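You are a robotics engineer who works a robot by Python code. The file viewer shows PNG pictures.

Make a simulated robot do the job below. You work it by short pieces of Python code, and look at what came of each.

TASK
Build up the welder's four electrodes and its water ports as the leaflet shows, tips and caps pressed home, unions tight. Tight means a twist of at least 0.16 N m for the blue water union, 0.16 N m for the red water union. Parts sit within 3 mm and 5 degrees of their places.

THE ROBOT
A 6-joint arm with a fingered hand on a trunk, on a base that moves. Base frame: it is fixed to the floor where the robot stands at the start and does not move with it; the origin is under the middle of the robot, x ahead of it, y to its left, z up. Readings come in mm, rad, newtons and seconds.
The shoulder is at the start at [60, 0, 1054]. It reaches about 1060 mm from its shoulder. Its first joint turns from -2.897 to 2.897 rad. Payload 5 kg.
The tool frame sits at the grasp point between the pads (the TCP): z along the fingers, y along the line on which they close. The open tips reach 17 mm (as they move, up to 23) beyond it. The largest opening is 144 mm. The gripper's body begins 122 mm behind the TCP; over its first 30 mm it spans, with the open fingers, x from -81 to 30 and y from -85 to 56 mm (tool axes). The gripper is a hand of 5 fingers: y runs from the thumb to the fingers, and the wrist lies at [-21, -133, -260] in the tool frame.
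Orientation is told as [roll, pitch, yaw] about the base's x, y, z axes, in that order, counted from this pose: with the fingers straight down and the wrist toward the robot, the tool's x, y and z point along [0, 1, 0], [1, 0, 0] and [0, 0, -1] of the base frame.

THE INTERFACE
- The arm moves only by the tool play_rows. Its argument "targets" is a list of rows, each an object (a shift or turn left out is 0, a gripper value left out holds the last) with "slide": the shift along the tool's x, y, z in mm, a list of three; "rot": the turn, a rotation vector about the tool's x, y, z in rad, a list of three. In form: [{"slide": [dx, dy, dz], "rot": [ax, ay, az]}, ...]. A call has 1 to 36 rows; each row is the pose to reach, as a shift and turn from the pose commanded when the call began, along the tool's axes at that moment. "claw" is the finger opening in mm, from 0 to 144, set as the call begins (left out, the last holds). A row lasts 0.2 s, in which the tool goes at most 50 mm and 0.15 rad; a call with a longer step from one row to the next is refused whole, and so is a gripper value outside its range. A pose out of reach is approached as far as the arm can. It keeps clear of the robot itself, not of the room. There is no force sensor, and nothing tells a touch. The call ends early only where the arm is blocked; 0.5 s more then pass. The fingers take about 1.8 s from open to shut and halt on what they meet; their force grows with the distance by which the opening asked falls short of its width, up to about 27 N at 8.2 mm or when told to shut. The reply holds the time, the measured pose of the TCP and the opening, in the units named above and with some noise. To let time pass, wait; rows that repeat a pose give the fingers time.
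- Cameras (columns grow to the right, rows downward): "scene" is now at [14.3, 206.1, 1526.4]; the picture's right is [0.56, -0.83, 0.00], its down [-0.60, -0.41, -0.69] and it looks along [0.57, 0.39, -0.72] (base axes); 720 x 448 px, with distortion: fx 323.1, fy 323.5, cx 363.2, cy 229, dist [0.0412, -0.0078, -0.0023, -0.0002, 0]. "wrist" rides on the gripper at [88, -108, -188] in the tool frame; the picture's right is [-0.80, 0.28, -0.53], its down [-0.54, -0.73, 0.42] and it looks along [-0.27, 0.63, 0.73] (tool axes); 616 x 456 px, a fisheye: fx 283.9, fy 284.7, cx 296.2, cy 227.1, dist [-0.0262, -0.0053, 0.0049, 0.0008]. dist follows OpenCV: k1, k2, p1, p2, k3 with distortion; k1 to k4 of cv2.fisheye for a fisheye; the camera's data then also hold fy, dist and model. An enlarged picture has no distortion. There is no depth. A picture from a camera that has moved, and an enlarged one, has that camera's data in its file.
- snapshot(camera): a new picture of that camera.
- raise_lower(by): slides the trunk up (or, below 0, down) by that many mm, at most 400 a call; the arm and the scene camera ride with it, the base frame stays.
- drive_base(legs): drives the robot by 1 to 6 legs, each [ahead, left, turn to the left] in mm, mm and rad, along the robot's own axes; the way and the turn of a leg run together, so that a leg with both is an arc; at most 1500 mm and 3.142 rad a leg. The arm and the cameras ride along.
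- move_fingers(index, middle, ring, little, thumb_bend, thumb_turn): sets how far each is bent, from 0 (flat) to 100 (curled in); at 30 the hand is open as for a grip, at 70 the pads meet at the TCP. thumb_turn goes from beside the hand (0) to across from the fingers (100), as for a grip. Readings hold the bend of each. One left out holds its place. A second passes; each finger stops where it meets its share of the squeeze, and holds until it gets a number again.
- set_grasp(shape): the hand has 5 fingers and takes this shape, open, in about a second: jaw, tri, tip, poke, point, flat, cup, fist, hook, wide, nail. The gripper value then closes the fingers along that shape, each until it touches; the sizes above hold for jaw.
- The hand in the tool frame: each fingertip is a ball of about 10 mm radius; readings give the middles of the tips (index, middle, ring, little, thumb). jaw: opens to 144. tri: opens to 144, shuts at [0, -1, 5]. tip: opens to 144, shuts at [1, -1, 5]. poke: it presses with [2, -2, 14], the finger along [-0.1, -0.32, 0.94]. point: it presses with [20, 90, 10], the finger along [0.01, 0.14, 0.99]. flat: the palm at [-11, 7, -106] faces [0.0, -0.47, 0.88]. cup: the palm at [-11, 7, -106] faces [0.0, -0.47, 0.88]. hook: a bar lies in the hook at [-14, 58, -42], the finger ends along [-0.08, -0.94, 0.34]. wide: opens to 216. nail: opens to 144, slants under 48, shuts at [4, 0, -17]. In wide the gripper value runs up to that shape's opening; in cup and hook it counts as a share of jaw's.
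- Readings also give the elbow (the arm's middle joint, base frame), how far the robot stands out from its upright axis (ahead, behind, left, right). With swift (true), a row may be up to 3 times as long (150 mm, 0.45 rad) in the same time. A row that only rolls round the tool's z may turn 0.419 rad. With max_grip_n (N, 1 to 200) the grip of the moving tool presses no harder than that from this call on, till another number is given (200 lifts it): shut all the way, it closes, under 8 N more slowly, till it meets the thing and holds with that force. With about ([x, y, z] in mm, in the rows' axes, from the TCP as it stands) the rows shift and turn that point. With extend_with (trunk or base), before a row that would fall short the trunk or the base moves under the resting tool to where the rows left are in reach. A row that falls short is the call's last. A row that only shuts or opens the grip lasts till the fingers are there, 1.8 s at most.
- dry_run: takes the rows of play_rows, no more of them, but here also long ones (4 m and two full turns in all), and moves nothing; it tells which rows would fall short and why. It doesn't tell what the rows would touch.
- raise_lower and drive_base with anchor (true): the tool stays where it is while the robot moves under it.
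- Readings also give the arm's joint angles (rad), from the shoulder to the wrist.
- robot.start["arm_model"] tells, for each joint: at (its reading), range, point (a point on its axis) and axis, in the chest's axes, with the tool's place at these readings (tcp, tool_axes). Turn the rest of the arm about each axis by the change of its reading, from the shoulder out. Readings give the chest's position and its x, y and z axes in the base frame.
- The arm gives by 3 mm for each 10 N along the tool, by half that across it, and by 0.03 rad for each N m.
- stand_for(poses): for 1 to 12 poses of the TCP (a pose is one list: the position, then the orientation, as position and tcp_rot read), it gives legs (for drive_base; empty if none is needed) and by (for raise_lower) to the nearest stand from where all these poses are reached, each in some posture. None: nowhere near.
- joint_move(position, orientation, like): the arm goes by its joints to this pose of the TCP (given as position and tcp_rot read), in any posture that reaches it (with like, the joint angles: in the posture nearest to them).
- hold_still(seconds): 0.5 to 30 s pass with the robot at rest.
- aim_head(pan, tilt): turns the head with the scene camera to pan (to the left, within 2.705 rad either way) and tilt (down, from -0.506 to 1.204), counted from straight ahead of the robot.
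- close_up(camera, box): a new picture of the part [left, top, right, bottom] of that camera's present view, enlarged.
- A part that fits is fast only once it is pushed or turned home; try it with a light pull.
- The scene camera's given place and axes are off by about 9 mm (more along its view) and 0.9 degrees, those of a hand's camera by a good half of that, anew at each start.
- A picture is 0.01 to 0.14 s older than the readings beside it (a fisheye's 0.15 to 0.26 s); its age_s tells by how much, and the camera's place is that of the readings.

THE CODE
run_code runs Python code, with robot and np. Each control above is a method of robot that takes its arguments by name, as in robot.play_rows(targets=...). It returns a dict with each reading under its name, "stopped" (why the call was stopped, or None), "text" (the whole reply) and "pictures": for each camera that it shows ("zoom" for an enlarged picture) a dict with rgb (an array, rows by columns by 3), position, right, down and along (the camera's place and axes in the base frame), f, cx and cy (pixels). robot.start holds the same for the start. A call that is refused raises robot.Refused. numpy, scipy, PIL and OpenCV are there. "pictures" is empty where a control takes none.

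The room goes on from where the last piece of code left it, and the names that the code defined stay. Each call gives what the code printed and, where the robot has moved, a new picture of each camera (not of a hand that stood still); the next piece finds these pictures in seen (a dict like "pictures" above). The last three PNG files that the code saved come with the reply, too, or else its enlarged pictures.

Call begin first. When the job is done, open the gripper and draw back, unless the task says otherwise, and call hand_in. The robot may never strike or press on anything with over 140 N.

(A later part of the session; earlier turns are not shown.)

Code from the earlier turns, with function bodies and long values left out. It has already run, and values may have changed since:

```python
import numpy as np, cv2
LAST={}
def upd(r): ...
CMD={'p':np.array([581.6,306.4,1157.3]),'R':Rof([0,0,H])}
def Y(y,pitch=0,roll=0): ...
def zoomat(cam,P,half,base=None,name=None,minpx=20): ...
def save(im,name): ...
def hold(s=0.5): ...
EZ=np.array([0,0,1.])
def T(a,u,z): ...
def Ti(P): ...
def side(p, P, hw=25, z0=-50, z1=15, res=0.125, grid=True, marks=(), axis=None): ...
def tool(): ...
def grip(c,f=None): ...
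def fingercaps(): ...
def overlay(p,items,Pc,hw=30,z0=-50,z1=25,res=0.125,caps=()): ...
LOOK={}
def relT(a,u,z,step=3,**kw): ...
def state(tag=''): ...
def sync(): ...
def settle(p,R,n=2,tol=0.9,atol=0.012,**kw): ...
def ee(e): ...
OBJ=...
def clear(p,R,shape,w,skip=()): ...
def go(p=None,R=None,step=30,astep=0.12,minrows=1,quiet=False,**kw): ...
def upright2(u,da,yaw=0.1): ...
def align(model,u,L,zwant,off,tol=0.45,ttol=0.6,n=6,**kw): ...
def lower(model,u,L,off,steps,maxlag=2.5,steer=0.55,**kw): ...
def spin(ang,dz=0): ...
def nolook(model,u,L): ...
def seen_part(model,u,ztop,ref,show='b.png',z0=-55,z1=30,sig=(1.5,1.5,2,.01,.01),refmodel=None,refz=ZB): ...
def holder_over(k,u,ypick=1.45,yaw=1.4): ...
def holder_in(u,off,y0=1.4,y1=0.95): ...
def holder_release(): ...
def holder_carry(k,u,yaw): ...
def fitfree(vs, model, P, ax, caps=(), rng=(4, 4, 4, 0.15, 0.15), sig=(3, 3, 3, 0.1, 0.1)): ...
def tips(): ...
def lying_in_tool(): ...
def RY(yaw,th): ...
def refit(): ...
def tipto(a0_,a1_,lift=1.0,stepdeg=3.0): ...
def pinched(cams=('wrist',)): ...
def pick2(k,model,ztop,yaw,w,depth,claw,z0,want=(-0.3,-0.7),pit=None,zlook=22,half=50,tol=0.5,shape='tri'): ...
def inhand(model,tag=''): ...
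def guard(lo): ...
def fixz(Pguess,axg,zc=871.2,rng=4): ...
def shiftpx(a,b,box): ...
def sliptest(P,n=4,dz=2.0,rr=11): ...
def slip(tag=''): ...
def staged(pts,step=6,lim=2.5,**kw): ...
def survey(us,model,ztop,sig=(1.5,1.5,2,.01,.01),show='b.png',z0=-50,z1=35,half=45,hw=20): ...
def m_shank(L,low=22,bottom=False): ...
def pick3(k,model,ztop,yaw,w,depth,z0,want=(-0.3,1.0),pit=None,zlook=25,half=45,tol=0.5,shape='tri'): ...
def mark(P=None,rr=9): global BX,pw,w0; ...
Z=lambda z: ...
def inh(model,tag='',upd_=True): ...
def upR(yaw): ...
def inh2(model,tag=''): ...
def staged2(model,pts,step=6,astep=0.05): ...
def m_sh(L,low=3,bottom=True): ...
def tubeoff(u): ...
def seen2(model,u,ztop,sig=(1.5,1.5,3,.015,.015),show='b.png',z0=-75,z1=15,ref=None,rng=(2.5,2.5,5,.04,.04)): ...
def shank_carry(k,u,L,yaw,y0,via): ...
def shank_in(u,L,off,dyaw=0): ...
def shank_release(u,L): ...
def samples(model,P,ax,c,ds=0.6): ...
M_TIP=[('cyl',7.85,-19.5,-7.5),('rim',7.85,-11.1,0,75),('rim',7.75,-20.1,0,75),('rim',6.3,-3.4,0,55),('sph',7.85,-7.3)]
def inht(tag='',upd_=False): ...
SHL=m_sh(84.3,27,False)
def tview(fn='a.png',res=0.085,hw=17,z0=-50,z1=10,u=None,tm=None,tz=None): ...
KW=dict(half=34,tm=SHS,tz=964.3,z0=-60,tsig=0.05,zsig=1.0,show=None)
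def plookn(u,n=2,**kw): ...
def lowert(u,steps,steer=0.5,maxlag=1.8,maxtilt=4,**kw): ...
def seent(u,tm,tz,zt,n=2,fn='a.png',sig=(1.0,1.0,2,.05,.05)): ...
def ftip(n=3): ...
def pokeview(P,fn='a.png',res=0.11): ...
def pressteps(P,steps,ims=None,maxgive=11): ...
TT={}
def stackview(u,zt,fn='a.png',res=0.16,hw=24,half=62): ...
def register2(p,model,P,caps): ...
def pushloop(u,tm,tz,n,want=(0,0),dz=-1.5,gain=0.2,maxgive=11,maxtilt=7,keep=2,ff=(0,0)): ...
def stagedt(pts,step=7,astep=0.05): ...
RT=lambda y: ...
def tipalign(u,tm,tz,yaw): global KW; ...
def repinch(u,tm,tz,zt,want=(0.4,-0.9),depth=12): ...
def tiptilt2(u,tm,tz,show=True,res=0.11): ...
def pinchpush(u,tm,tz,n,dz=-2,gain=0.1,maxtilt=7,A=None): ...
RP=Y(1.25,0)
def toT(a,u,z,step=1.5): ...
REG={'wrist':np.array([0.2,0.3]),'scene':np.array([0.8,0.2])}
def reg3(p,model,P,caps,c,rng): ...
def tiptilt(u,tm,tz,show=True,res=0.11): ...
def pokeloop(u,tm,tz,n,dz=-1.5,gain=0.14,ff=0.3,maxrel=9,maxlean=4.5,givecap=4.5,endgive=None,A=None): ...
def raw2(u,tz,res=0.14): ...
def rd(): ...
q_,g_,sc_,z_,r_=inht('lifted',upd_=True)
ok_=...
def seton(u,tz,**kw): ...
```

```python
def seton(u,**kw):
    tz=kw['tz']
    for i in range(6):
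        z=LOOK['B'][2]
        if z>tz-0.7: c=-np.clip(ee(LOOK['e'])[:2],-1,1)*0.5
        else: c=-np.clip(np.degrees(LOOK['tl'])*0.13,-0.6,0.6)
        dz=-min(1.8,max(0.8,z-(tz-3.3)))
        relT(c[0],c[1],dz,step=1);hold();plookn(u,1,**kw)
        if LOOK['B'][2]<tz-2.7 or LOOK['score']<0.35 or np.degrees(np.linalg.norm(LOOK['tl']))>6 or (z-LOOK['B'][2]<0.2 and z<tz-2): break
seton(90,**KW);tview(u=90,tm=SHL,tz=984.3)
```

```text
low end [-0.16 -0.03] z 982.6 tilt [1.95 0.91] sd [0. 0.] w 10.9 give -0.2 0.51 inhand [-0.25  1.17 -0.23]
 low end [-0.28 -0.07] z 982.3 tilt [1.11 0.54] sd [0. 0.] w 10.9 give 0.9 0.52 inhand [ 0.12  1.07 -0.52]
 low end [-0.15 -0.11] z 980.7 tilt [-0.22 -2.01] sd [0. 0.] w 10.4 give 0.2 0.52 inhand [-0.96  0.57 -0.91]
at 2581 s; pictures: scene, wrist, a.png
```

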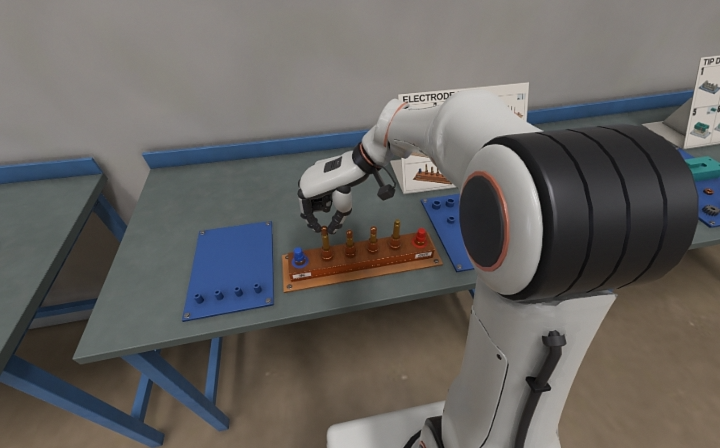

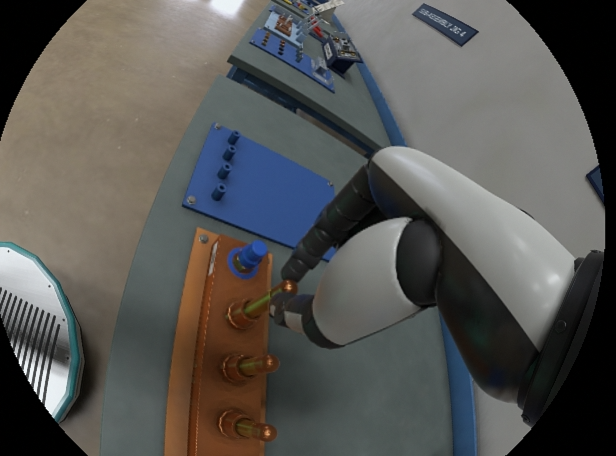

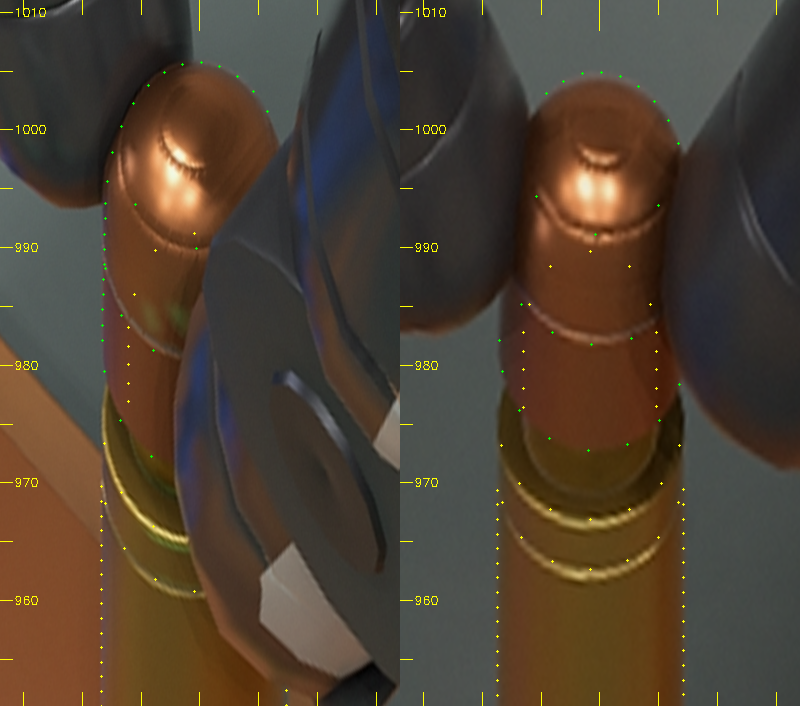

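```python
relT(0,0.3,-0.4,step=1);hold();grip(26,7);hold(0.5)
def topoke(u,tm,tz,yaw=1.3):
    global RP
    relT(0,0,45,step=8);hold();sync()
    upd(robot.set_grasp(shape='poke'));go(None,None,quiet=True,max_grip_n=200);hold(1.0);sync()
    RP=Y(yaw,0)
    settle(T(0,u,tz+17)+EZ*26-RP@np.array([2.8,0,4.4]),RP,n=1,step=10)
    P_,tl_=seent(u,tm,tz,tz+16.7,n=1,fn='b.png',sig=(2,2,2,.1,.1));state()
    REG['scene']=np.array([0.8,0.2]);TT.update(z=P_[2]-18.4,tl=tl_.copy())
    return P_,tl_
OBJ['tip1']=[0,90,8,1001]
P_,tl_=topoke(90,SHL,984.3)
```

```text
grip 25.0 [62.0, 93.0, 95.0, 96.0, 63.0, 100.0] [[1.1, 23.0, 5.5], [-12.0, -4.4, -66.9], [-0.8, -25.0, 4.3]] None
 settled 1 [   2.91   89.34 1030.45] err [-0.19 -0.13  1.25] [4.34 2.24 1.9 ] w 0.0
 seen top [  -0.68   88.99 1001.37] low [ -0.35  89.99 980.99] tilt [-0.94 -2.8 ] [(107, 113), (87, 113), np.float64(0.57)]
 cmd [   2.81   89.29 1031.08] tool [   2.91   89.34 1030.45] rot err [-1.25 -4.38 -2.59] w 0.0 [[3.3, 1.4, 3.9], [-11.5, -5.2, -67.3], [9.5, -4.4, -58.2]]
at 2592 s; pictures: scene, wrist, b.png
```

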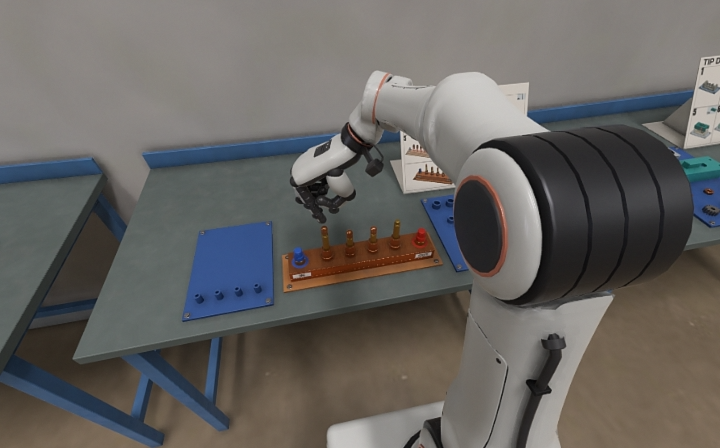

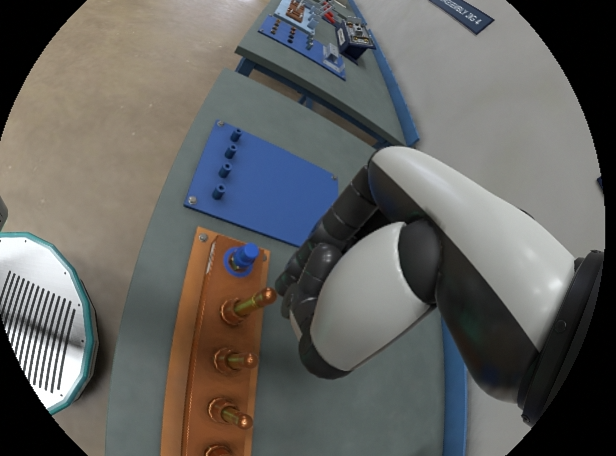

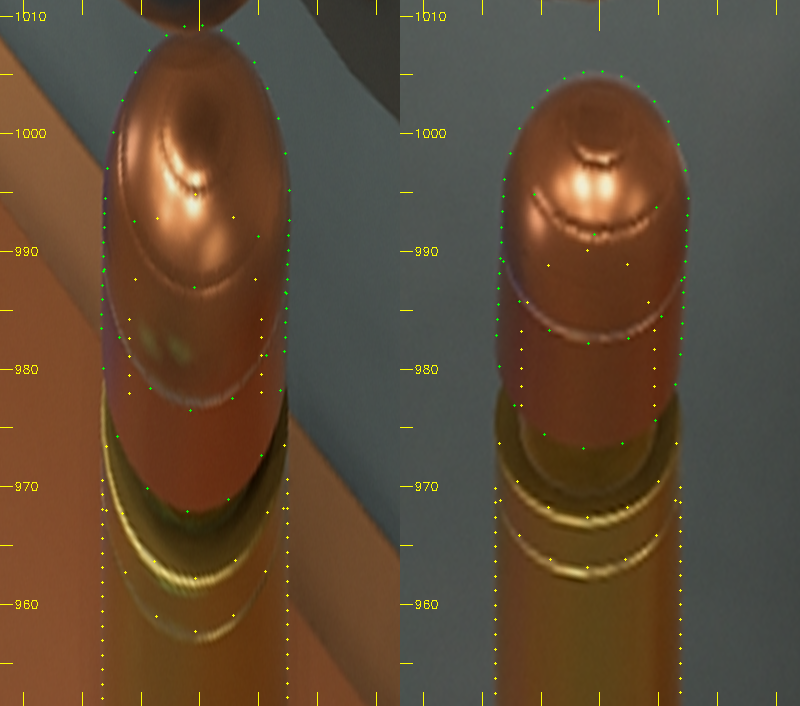

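```python
toT(2.6,90.6,1022,3);toT(2.6,90.2,1016.0);rd()
A=raw2(90,984.3+5,res=0.11);hold();rd();A+=raw2(90,984.3+5,res=0.11);save(np.hstack(A),'a.png')
```

```text
give 1.3 cmd [   2.6   90.2 1016. ] tcp [   1.32   91.52 1017.32] ball [  -1.48   93.74 1013.41] [3.3, 1.4, 3.9]
  give 1.4 cmd [   2.6   90.2 1016. ] tcp [   1.31   91.53 1017.37] ball [  -1.48   93.75 1013.46] [3.3, 1.4, 3.9]
at 2596 s; pictures: scene, wrist, a.png
```

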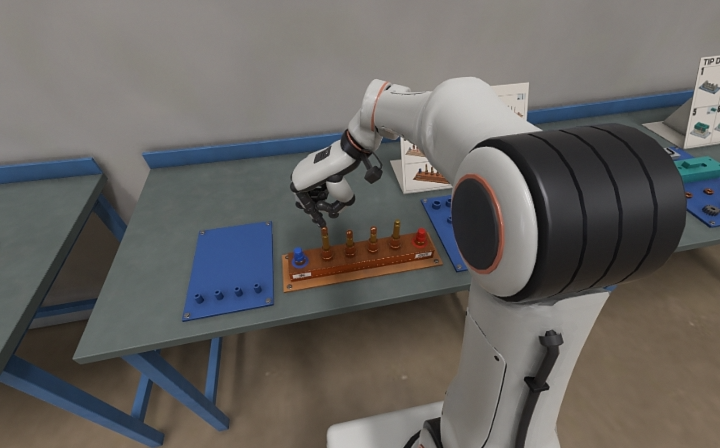

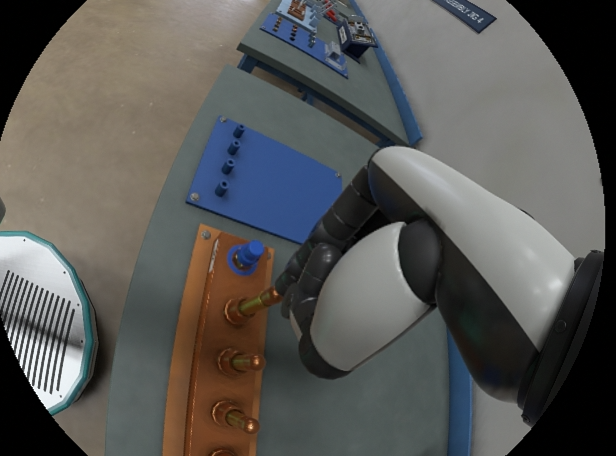

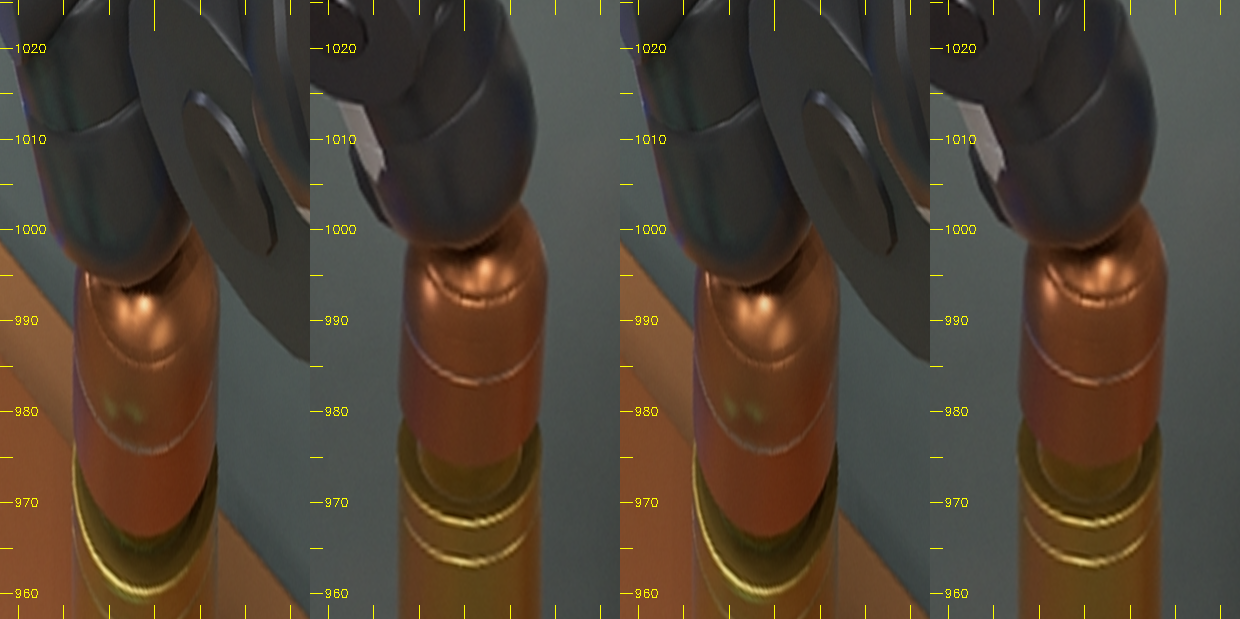

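```python
relT(0.4,-1.0,-1.0,step=1);hold();rd();A=raw2(90,984.3+5,res=0.11)
relT(0,-0.2,-1.5,step=1);hold();rd();A+=raw2(90,984.3+5,res=0.11);save(np.hstack(A),'a.png')
```

```text
give 2.5 cmd [   3.    89.2 1015. ] tcp [   1.47   91.03 1017.53] ball [  -1.33   93.25 1013.61] [3.3, 1.4, 3.9]
  give 2.8 cmd [   3.    89.  1013.5] tcp [   1.35   89.97 1016.26] ball [  -0.97   91.63 1010.75] [2.7, 1.0, 5.5]
at 2598 s; pictures: scene, wrist, a.png
```

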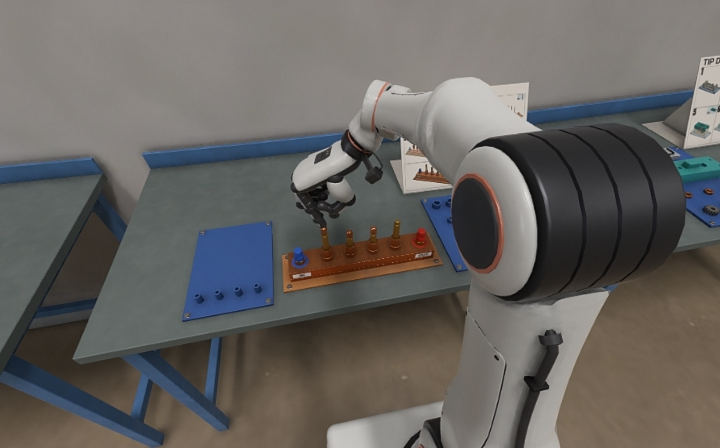

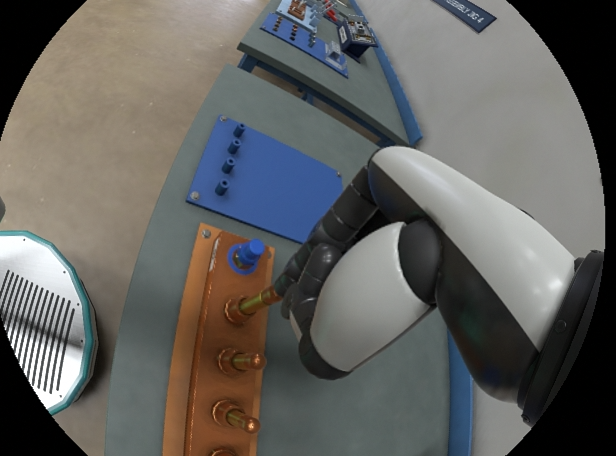

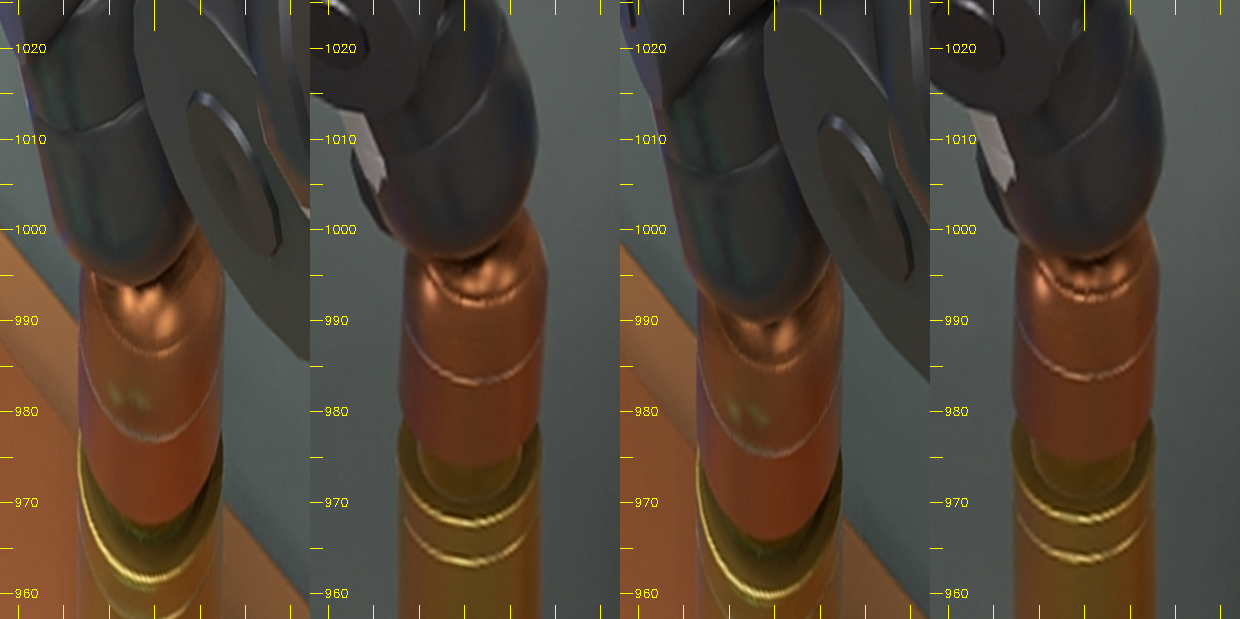

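```python
relT(0,-0.3,-5.5,step=2.8);rd();A=raw2(90,984.3+3,res=0.11)
hold();rd();A+=raw2(90,984.3+3,res=0.11);save(np.hstack(A),'a.png')
```

```text
give 5.2 cmd [   3.    88.7 1008. ] tcp [   2.96   90.13 1013.19] ball [  -0.11   91.72 1009.18] [3.4, 0.7, 4.0]
  give 5.2 cmd [   3.    88.7 1008. ] tcp [   2.96   90.13 1013.22] ball [  -0.11   91.72 1009.2 ] [3.4, 0.7, 4.0]
at 2600 s; pictures: scene, wrist, a.png
```

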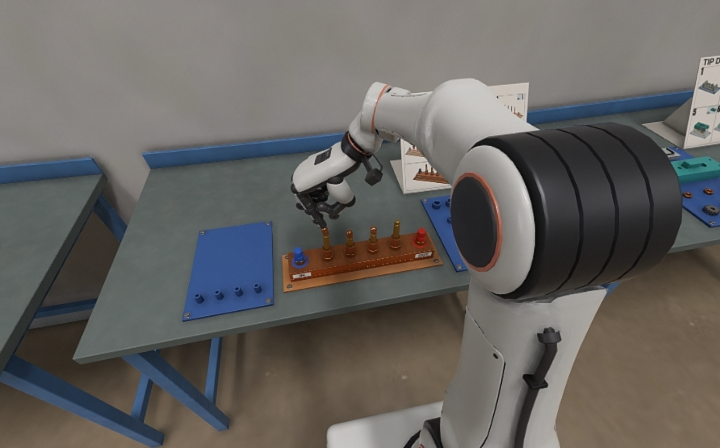

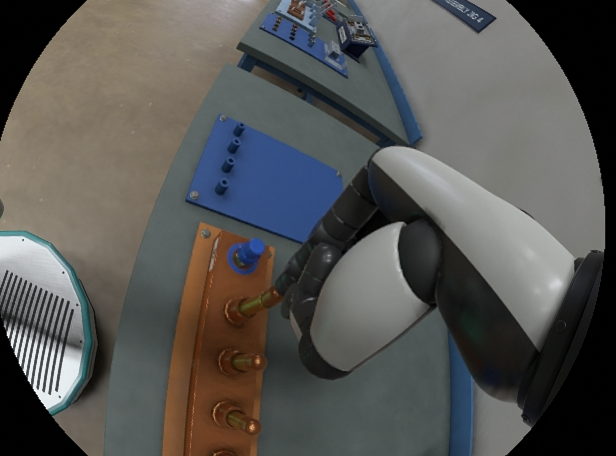

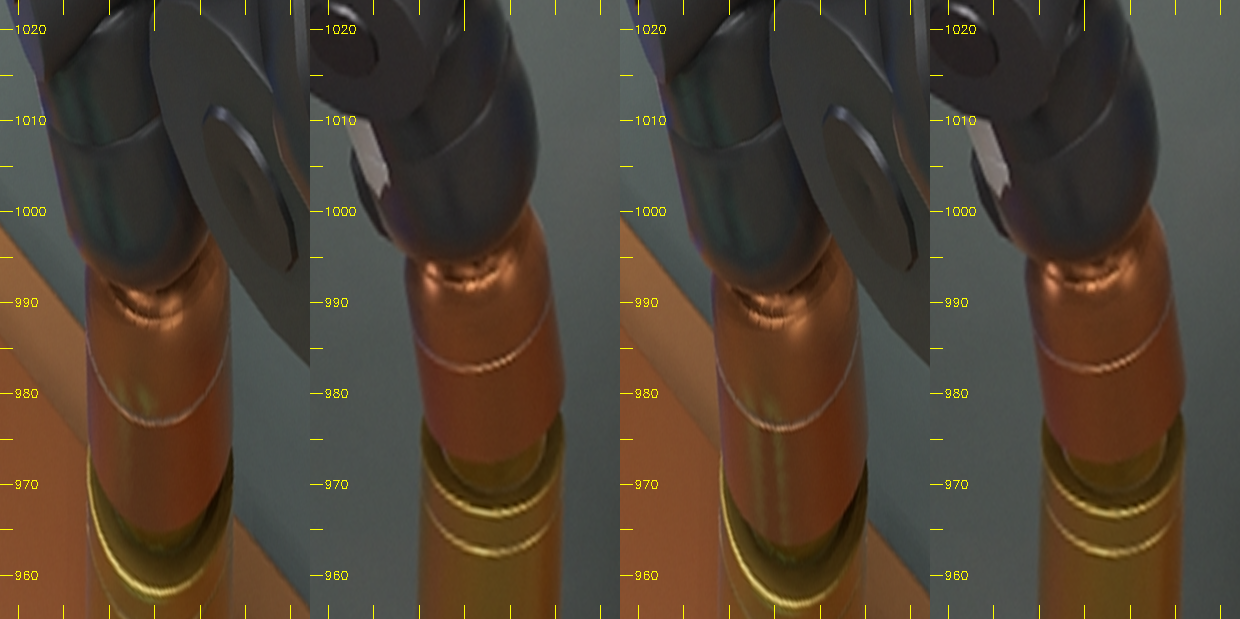

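```python
A=[]
for i in range(2):
    relT(-0.1,-1.3,0.2,step=1);hold();rd();A+=raw2(90,984.3+3,res=0.11)
    if Ti(tool()[0]+tool()[1]@np.array(LAST['fingertips'][0]))[1]<87.5: break
save(np.hstack(A),'a.png')
```

```text
give 4.8 cmd [   2.9   87.4 1008.2] tcp [   3.17   88.6  1013.03] ball [   0.1    90.19 1009.02] [3.4, 0.7, 4.0]
  give 4.8 cmd [   2.8   86.1 1008.4] tcp [   2.61   87.17 1013.17] ball [  -1.07   87.69 1009.06] [3.7, -0.5, 4.1]
at 2603 s; pictures: scene, wrist, a.png
```

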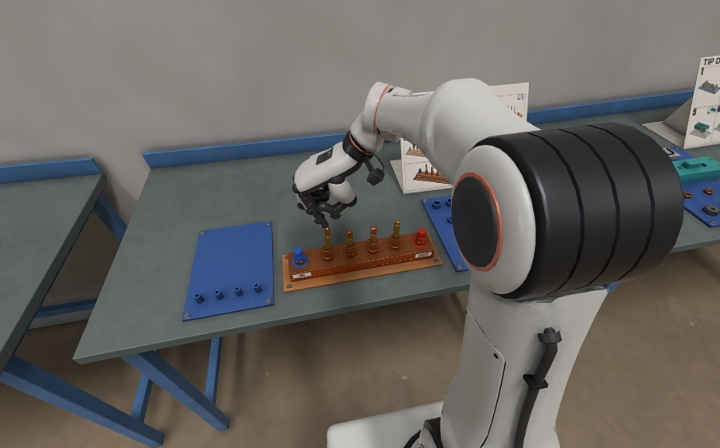

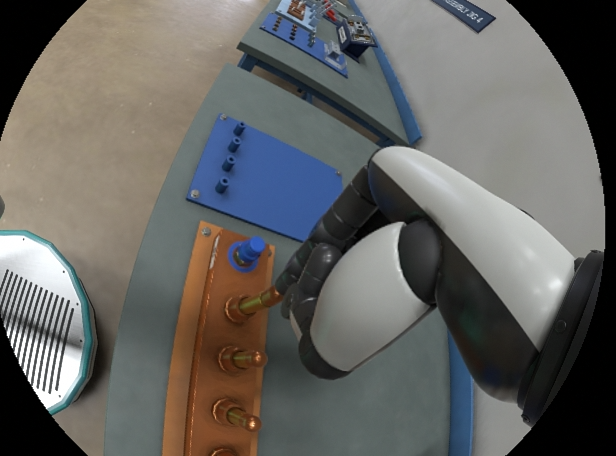

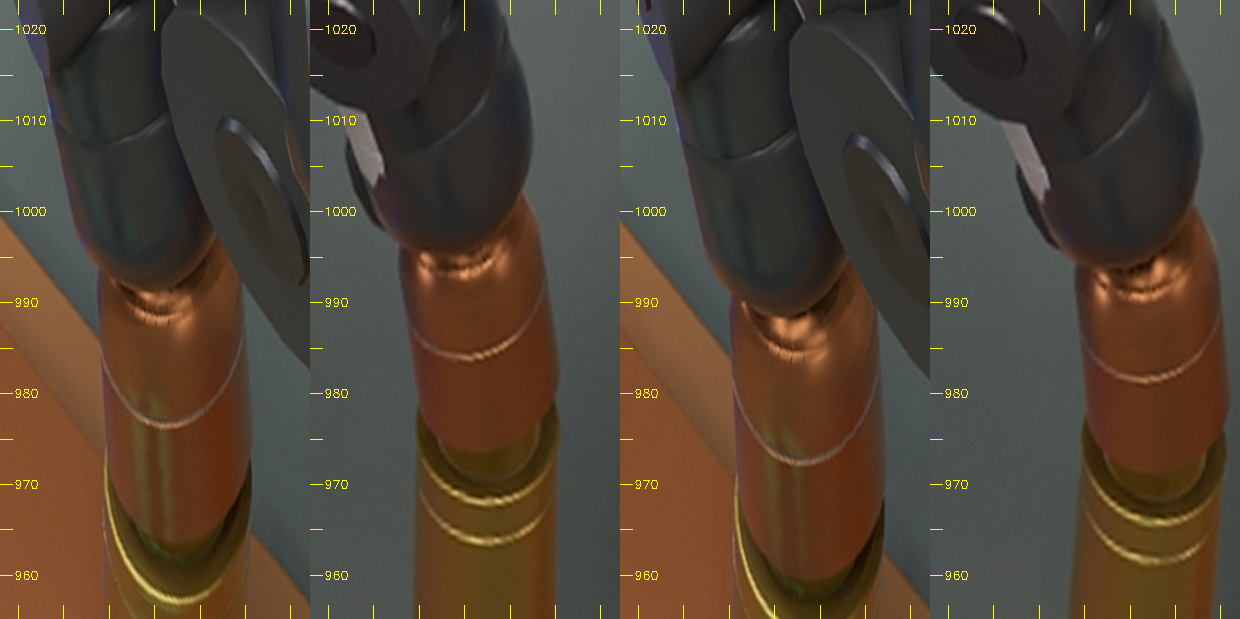

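```python
A=[]
for i in range(2):
    relT(-0.1,-1.3,0.0,step=1);hold();rd();A+=[side(zoomat(c_,T(0,84,987),40),T(0,84,987.3),17,-32,36,0.11)[0] for c_ in ('wrist','scene')]
    if Ti(tool()[0]+tool()[1]@np.array(LAST['fingertips'][0]))[1]<82.5: break
save(np.hstack(A),'a.png');stackview(90,1000,'b.png',res=0.2,half=72);
```

```text
give 5.9 cmd [   2.7   84.8 1008.4] tcp [   2.81   85.31 1014.32] ball [   0.08   85.87 1010.71] [2.8, -0.2, 3.6]
  give 5.2 cmd [   2.6   83.5 1008.4] tcp [   2.5    83.13 1013.61] ball [  -0.51   84.92 1009.39] [3.4, 0.9, 4.2]
at 2606 s; pictures: scene, wrist, a.png, b.png
```

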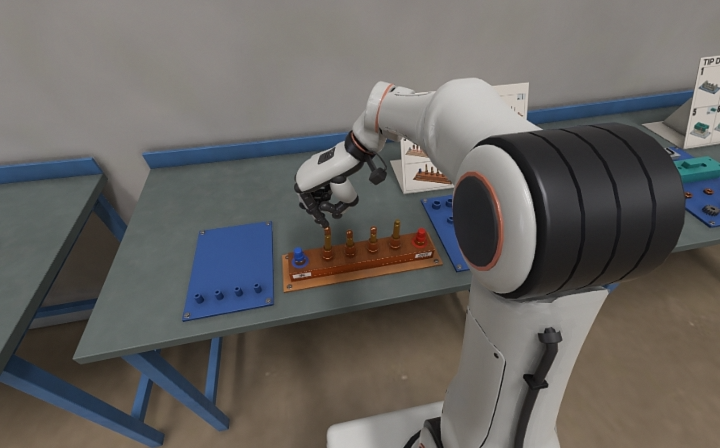

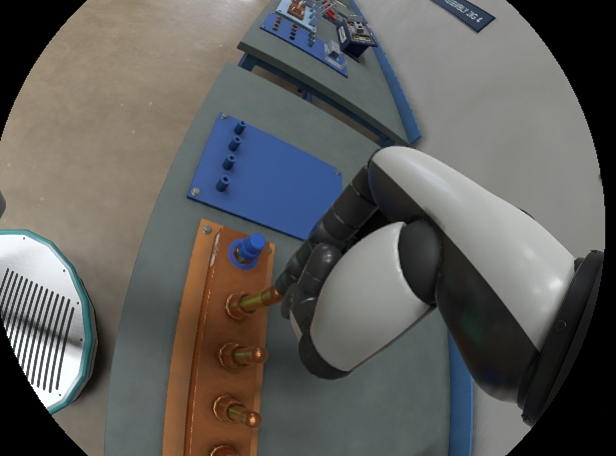

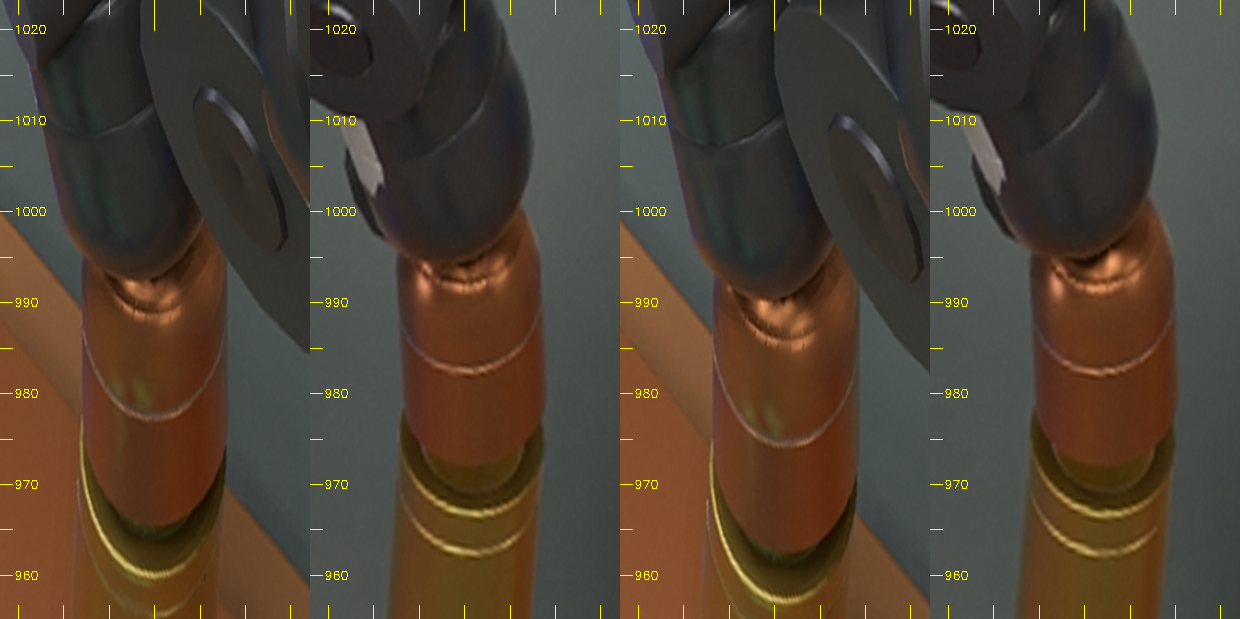

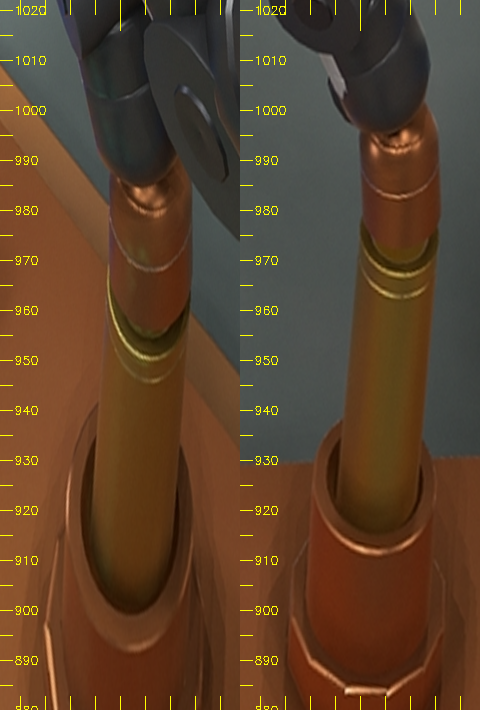

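```python
A=[]
for i in range(2):
    relT(0,-1.2,0.0,step=1);hold();g_=rd();A+=[side(zoomat(c_,T(0,82,987),40),T(0,82,987.3),17,-32,36,0.11)[0] for c_ in ('wrist','scene')]
    if Ti(tool()[0]+tool()[1]@np.array(LAST['fingertips'][0]))[1]<81.5 or g_<4: break
save(np.hstack(A),'a.png')
```

```text
give 3.7 cmd [   2.6   82.3 1008.4] tcp [   2.38   83.77 1012.1 ] ball [  -2.44   80.25 1009.78] [3.7, -4.7, 2.3]
at 2607 s; pictures: scene, wrist, a.png
```

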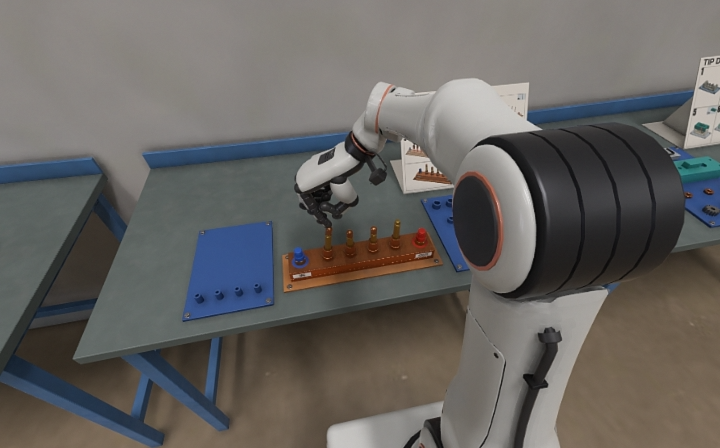

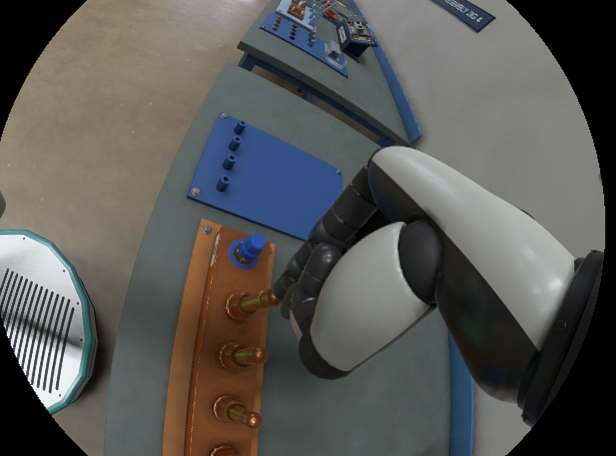

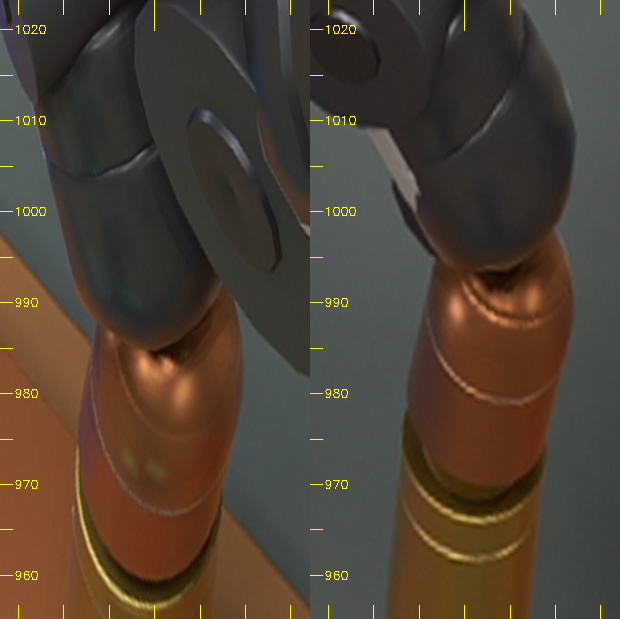

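```python
relT(0,2.0,1.5,step=1);hold();rd();A=[side(zoomat(c_,T(0,84,987),40),T(0,84,987.3),17,-32,36,0.11)[0] for c_ in ('wrist','scene')]
relT(0,2.5,2.5,step=1);hold();rd();A+=[side(zoomat(c_,T(0,86,987),40),T(0,86,987.3),17,-32,36,0.11)[0] for c_ in ('wrist','scene')]
save(np.hstack(A),'a.png')
relT(0,2.5,5,step=1.5);relT(0,0,12,step=3);hold()
P_,tl_=seent(90,SHL,984.3,998.7,n=1,fn='b.png',sig=(2,2,2,.1,.1));stackview(90,1000,'c.png',res=0.2,half=72);state()
```

```text
give 2.2 cmd [   2.6   84.3 1009.9] tcp [   2.83   85.52 1012.1 ] ball [  -0.21   85.   1008.29] [2.8, -1.3, 3.8]
  give 0.9 cmd [   2.6   86.8 1012.4] tcp [   1.01   87.54 1013.3 ] ball [  -1.7    89.33 1009.39] [3.1, 1.0, 3.9]
 seen top [  0.93  90.47 995.28] low [ -0.69  89.92 974.95] tilt [4.57 1.56] [(97, 113), (74, 113), np.float64(0.49)]
 cmd [   2.6   89.3 1029.4] tool [   3.32   90.52 1029.82] rot err [-0.87 -4.65 -3.01] w 0.0 [[3.1, 1.2, 4.7], [-11.5, -5.2, -67.3], [9.3, -4.4, -58.3]]
at 2614 s; pictures: scene, wrist, a.png, b.png, c.png
```

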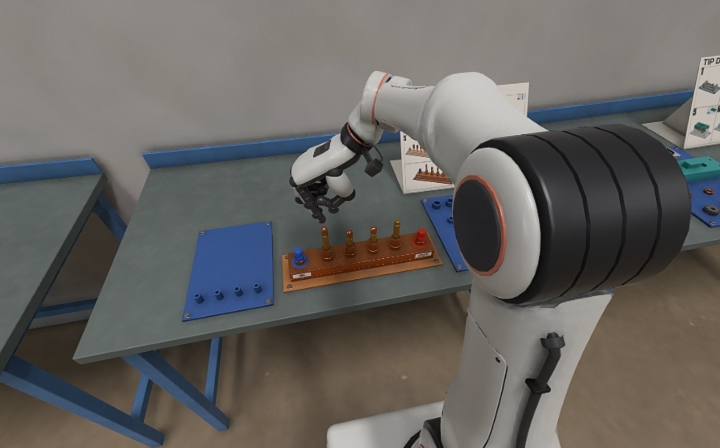

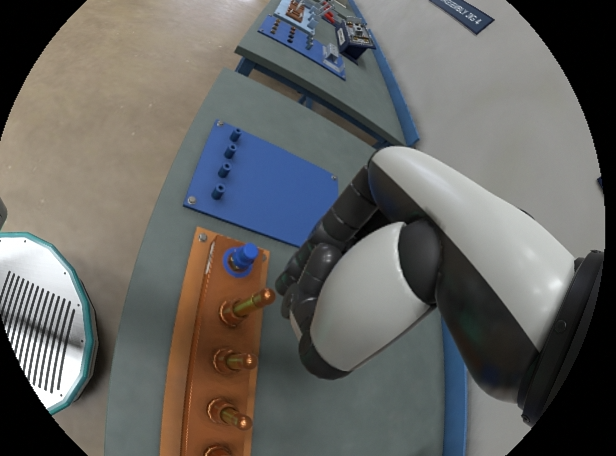

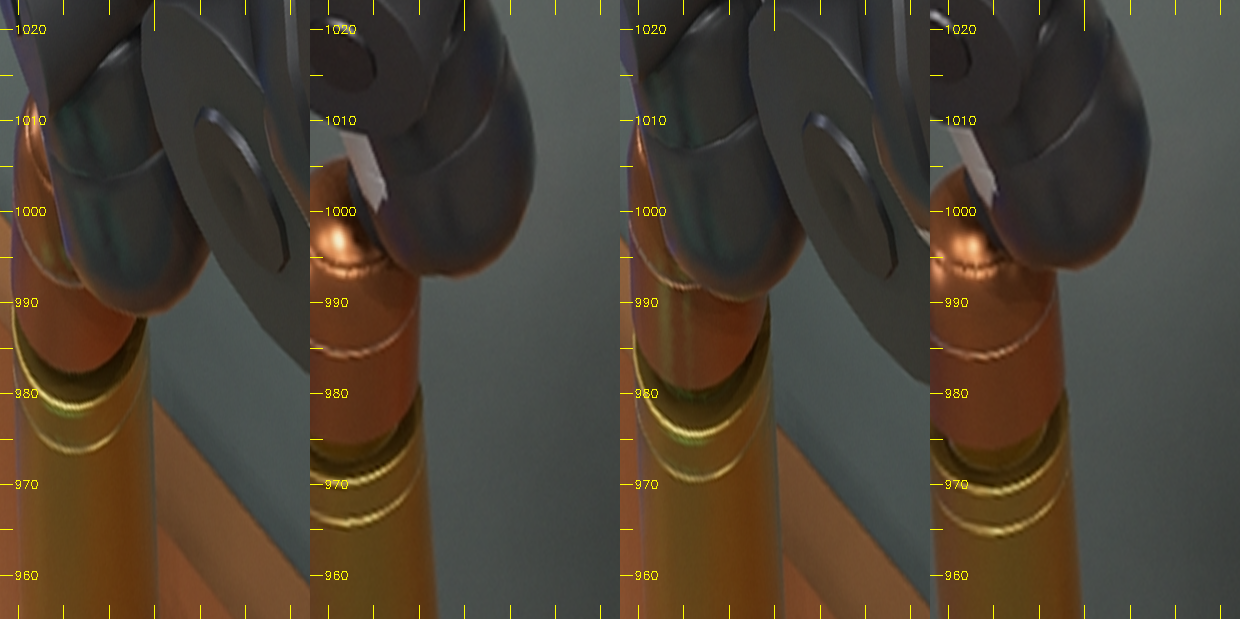

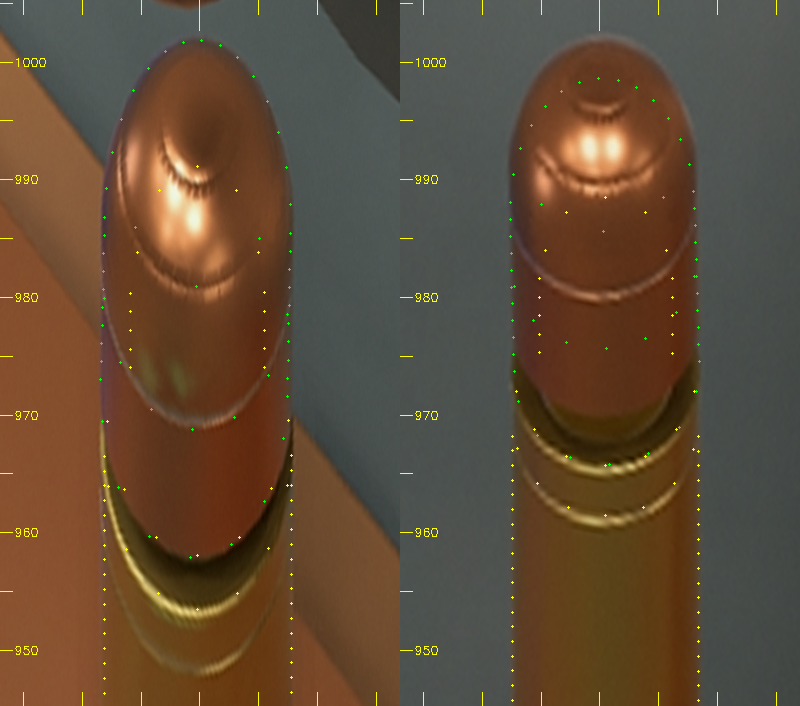

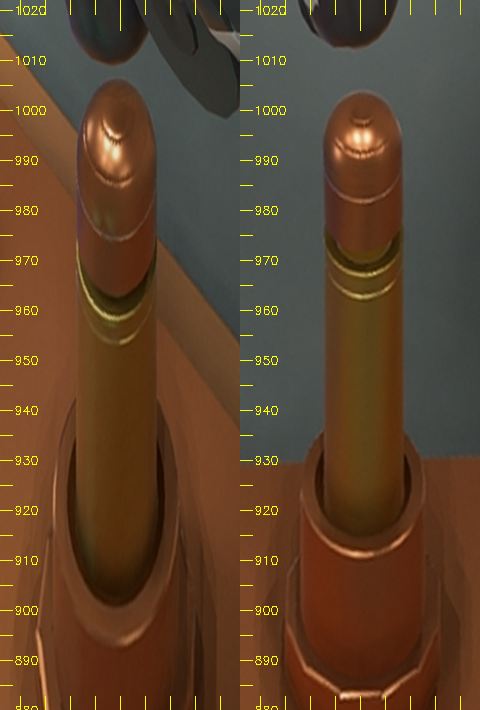

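```python
go(T(0,90,1050),None,step=10,quiet=True);hold();sync()
upd(robot.set_grasp(shape='tip'));go(None,None,claw=26,quiet=True,max_grip_n=200);hold(1.0);sync()
RL=Y(1.3,-0.06);print(clear(T(0,90,987),RL,'tip',26,skip=('sh1','tip1','tube1')))
settle(T(0,90,1003),RL,n=1,step=10)
P_,tl_=seent(90,SHL,984.3,999.8,n=2,fn='b.png',sig=(1,1,1,.06,.06));state()
```

```text
(17.1, 'tip2')
 settled 1 [   0.22   88.7  1003.06] err [-0.48  1.22 -0.06] [-6.64  4.59  1.7 ] w 25.1
 seen top [  1.15  90.49 999.02] low [ -0.23  89.98 978.67] tilt [3.89 1.45] [(88, 113), (88, 113), np.float64(0.58)]
 seen top [  1.17  90.48 999.  ] low [ -0.23  89.98 978.66] tilt [3.94 1.4 ] [(88, 113), (88, 113), np.float64(0.58)]
 cmd [   0.11   89.35 1003.03] tool [   0.22   88.7  1003.06] rot err [ 5.3  -3.04 -2.28] w 25.1 [[0.3, 23.2, 5.8], [-12.0, -4.5, -67.4], [-0.1, -23.6, 4.0]]
at 2624 s; pictures: scene, wrist, b.png
```

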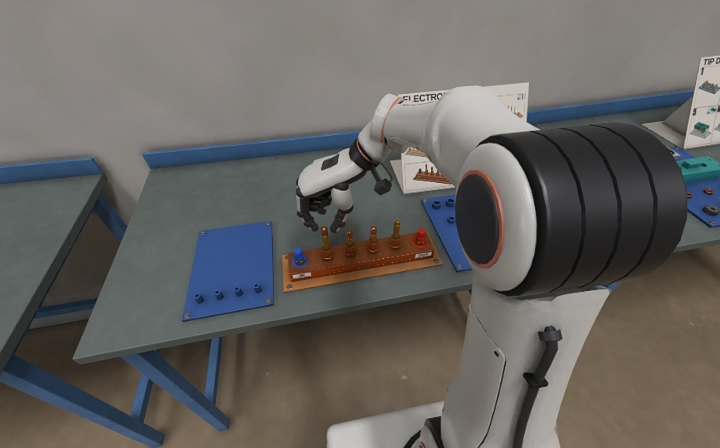

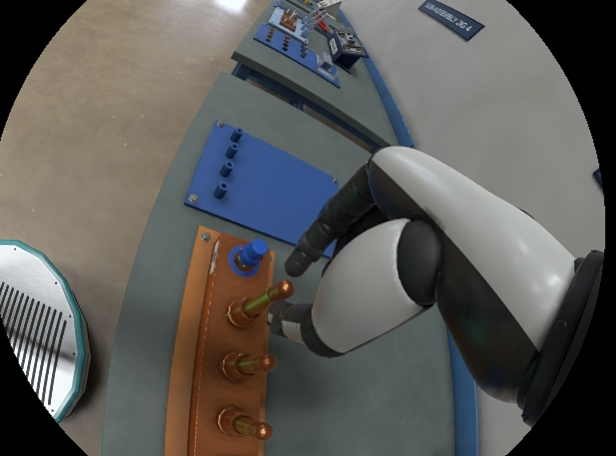

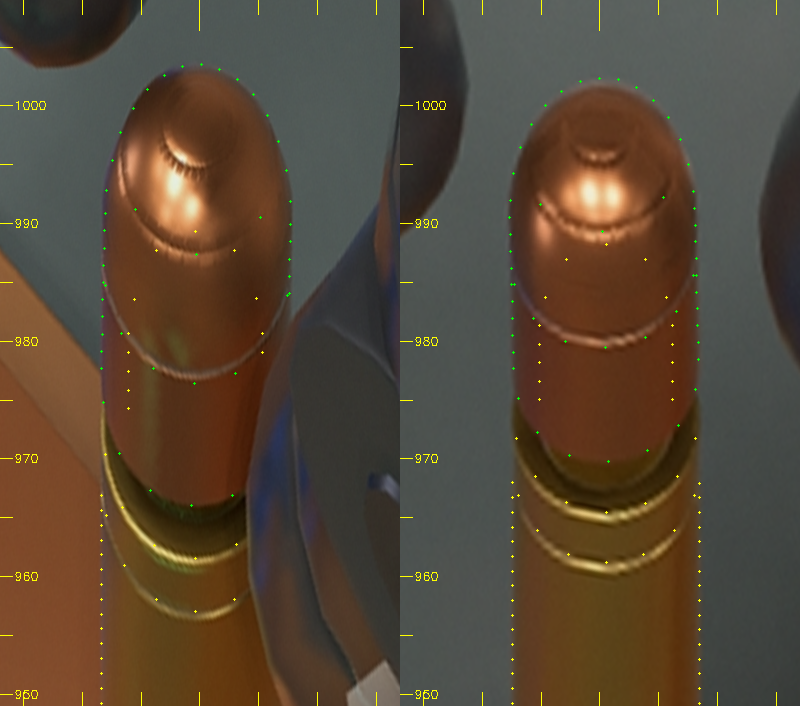

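```python
TT.update(z=980.6,tl=tl_.copy());REG={'wrist':np.array([0.0,0.3]),'scene':np.array([0.8,0.0])}
repinch(90,SHL,984.3,999.0,want=(0.7,-0.9),depth=12)
grip(0,7);hold(0.5);grip(0,200);hold(0.5);tiptilt2(90,SHL,984.3);A=list(TT['ims'])
pinchpush(90,SHL,984.3,2,dz=-2.2,gain=0.0,maxtilt=9,A=A)
```

```text
in tool [ 0.34 -0.1   3.93] [  0.23  91.   999.  ] tcp [ -0.32  90.45 990.96]
 grip 11.4 [67.0, 99.0, 100.0, 100.0, 66.0, 100.0] [[0.8, 14.3, 6.0], [-11.1, -4.6, -80.2], [0.6, -18.0, 3.7]] None
 grip 10.2 [68.0, 100.0, 100.0, 100.0, 66.0, 100.0] [[1.1, 13.5, 6.1], [-12.3, -3.3, -83.0], [0.1, -16.2, 3.9]] None
  gap 3.4 off [-0.2  -0.59] tilt [4.01 1.15] 0.5 | give -1.0 cmd [  0.11  89.35 991.5 ] tcp-top -8.4 w 10.2 [1.1, 13.5, 6.1] [0.1, -16.2, 3.9] reg [-1.   0.4  0.8 -1.1]
  gap 3.7 off [-0.43 -0.24] tilt [3.77 1.71] 0.49 | give 0.8 cmd [  0.11  89.35 989.3 ] tcp-top -9.1 w 10.3 [1.1, 13.5, 6.1] [0.0, -16.2, 3.9] reg [-1.2 -0.8  0.2 -0.7]
  gap 4.2 off [-0.23 -0.43] tilt [3.43 2.46] 0.48 | give 2.5 cmd [  0.11  89.35 987.1 ] tcp-top -10.1 w 10.2 [1.1, 13.5, 6.1] [-0.3, -16.4, 2.7] reg [-0.9 -1.  -0.2 -0.8]
at 2633 s; pictures: scene, wrist, a.png
```

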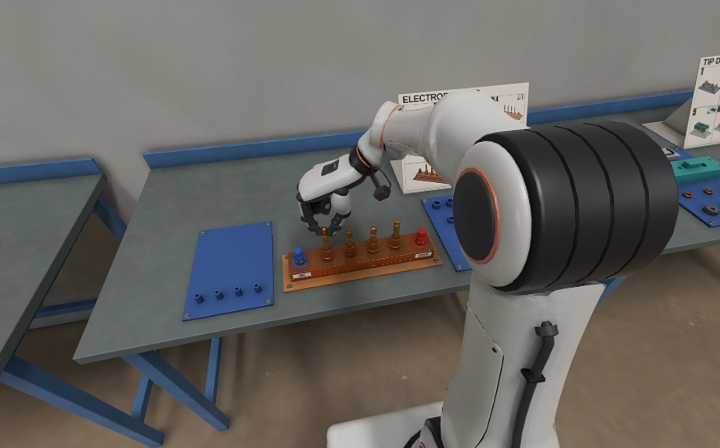

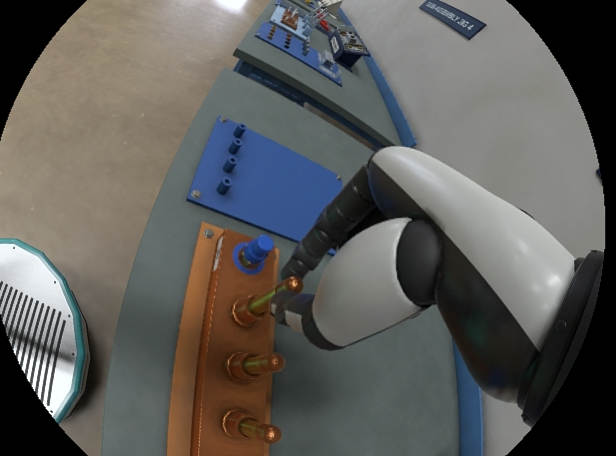

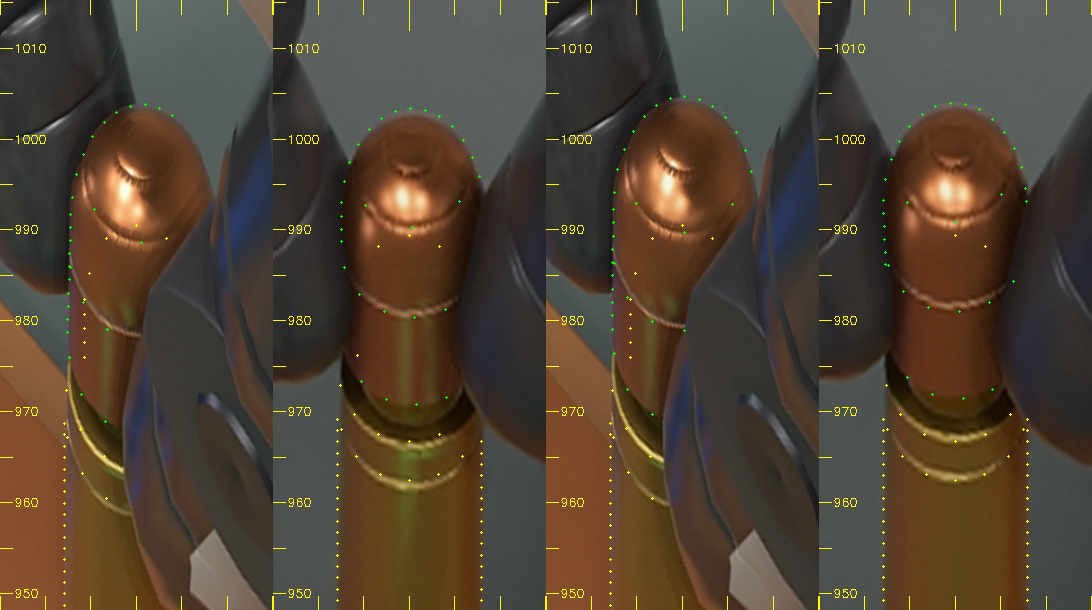

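```python
pinchpush(90,SHL,984.3,2,dz=-2.2,gain=0.0,maxtilt=9)
```

```text
gap 3.4 off [-0.17 -0.16] tilt [3.35 3.07] 0.49 | give 4.2 cmd [  0.11  89.35 984.9 ] tcp-top -9.8 w 10.2 [0.7, 14.2, 5.4] [-0.3, -16.4, 2.7] reg [-1.1  0.1  0.3 -0.6]
  gap 2.7 off [-0.01  0.05] tilt [-0.33  3.57] 0.51 | give 5.9 cmd [  0.11  89.35 982.7 ] tcp-top -9.6 w 10.3 [0.7, 14.2, 5.4] [-0.3, -16.4, 2.7] reg [-1.1  0.7  0.5 -0.5]
at 2636 s; pictures: scene, wrist, a.png
```

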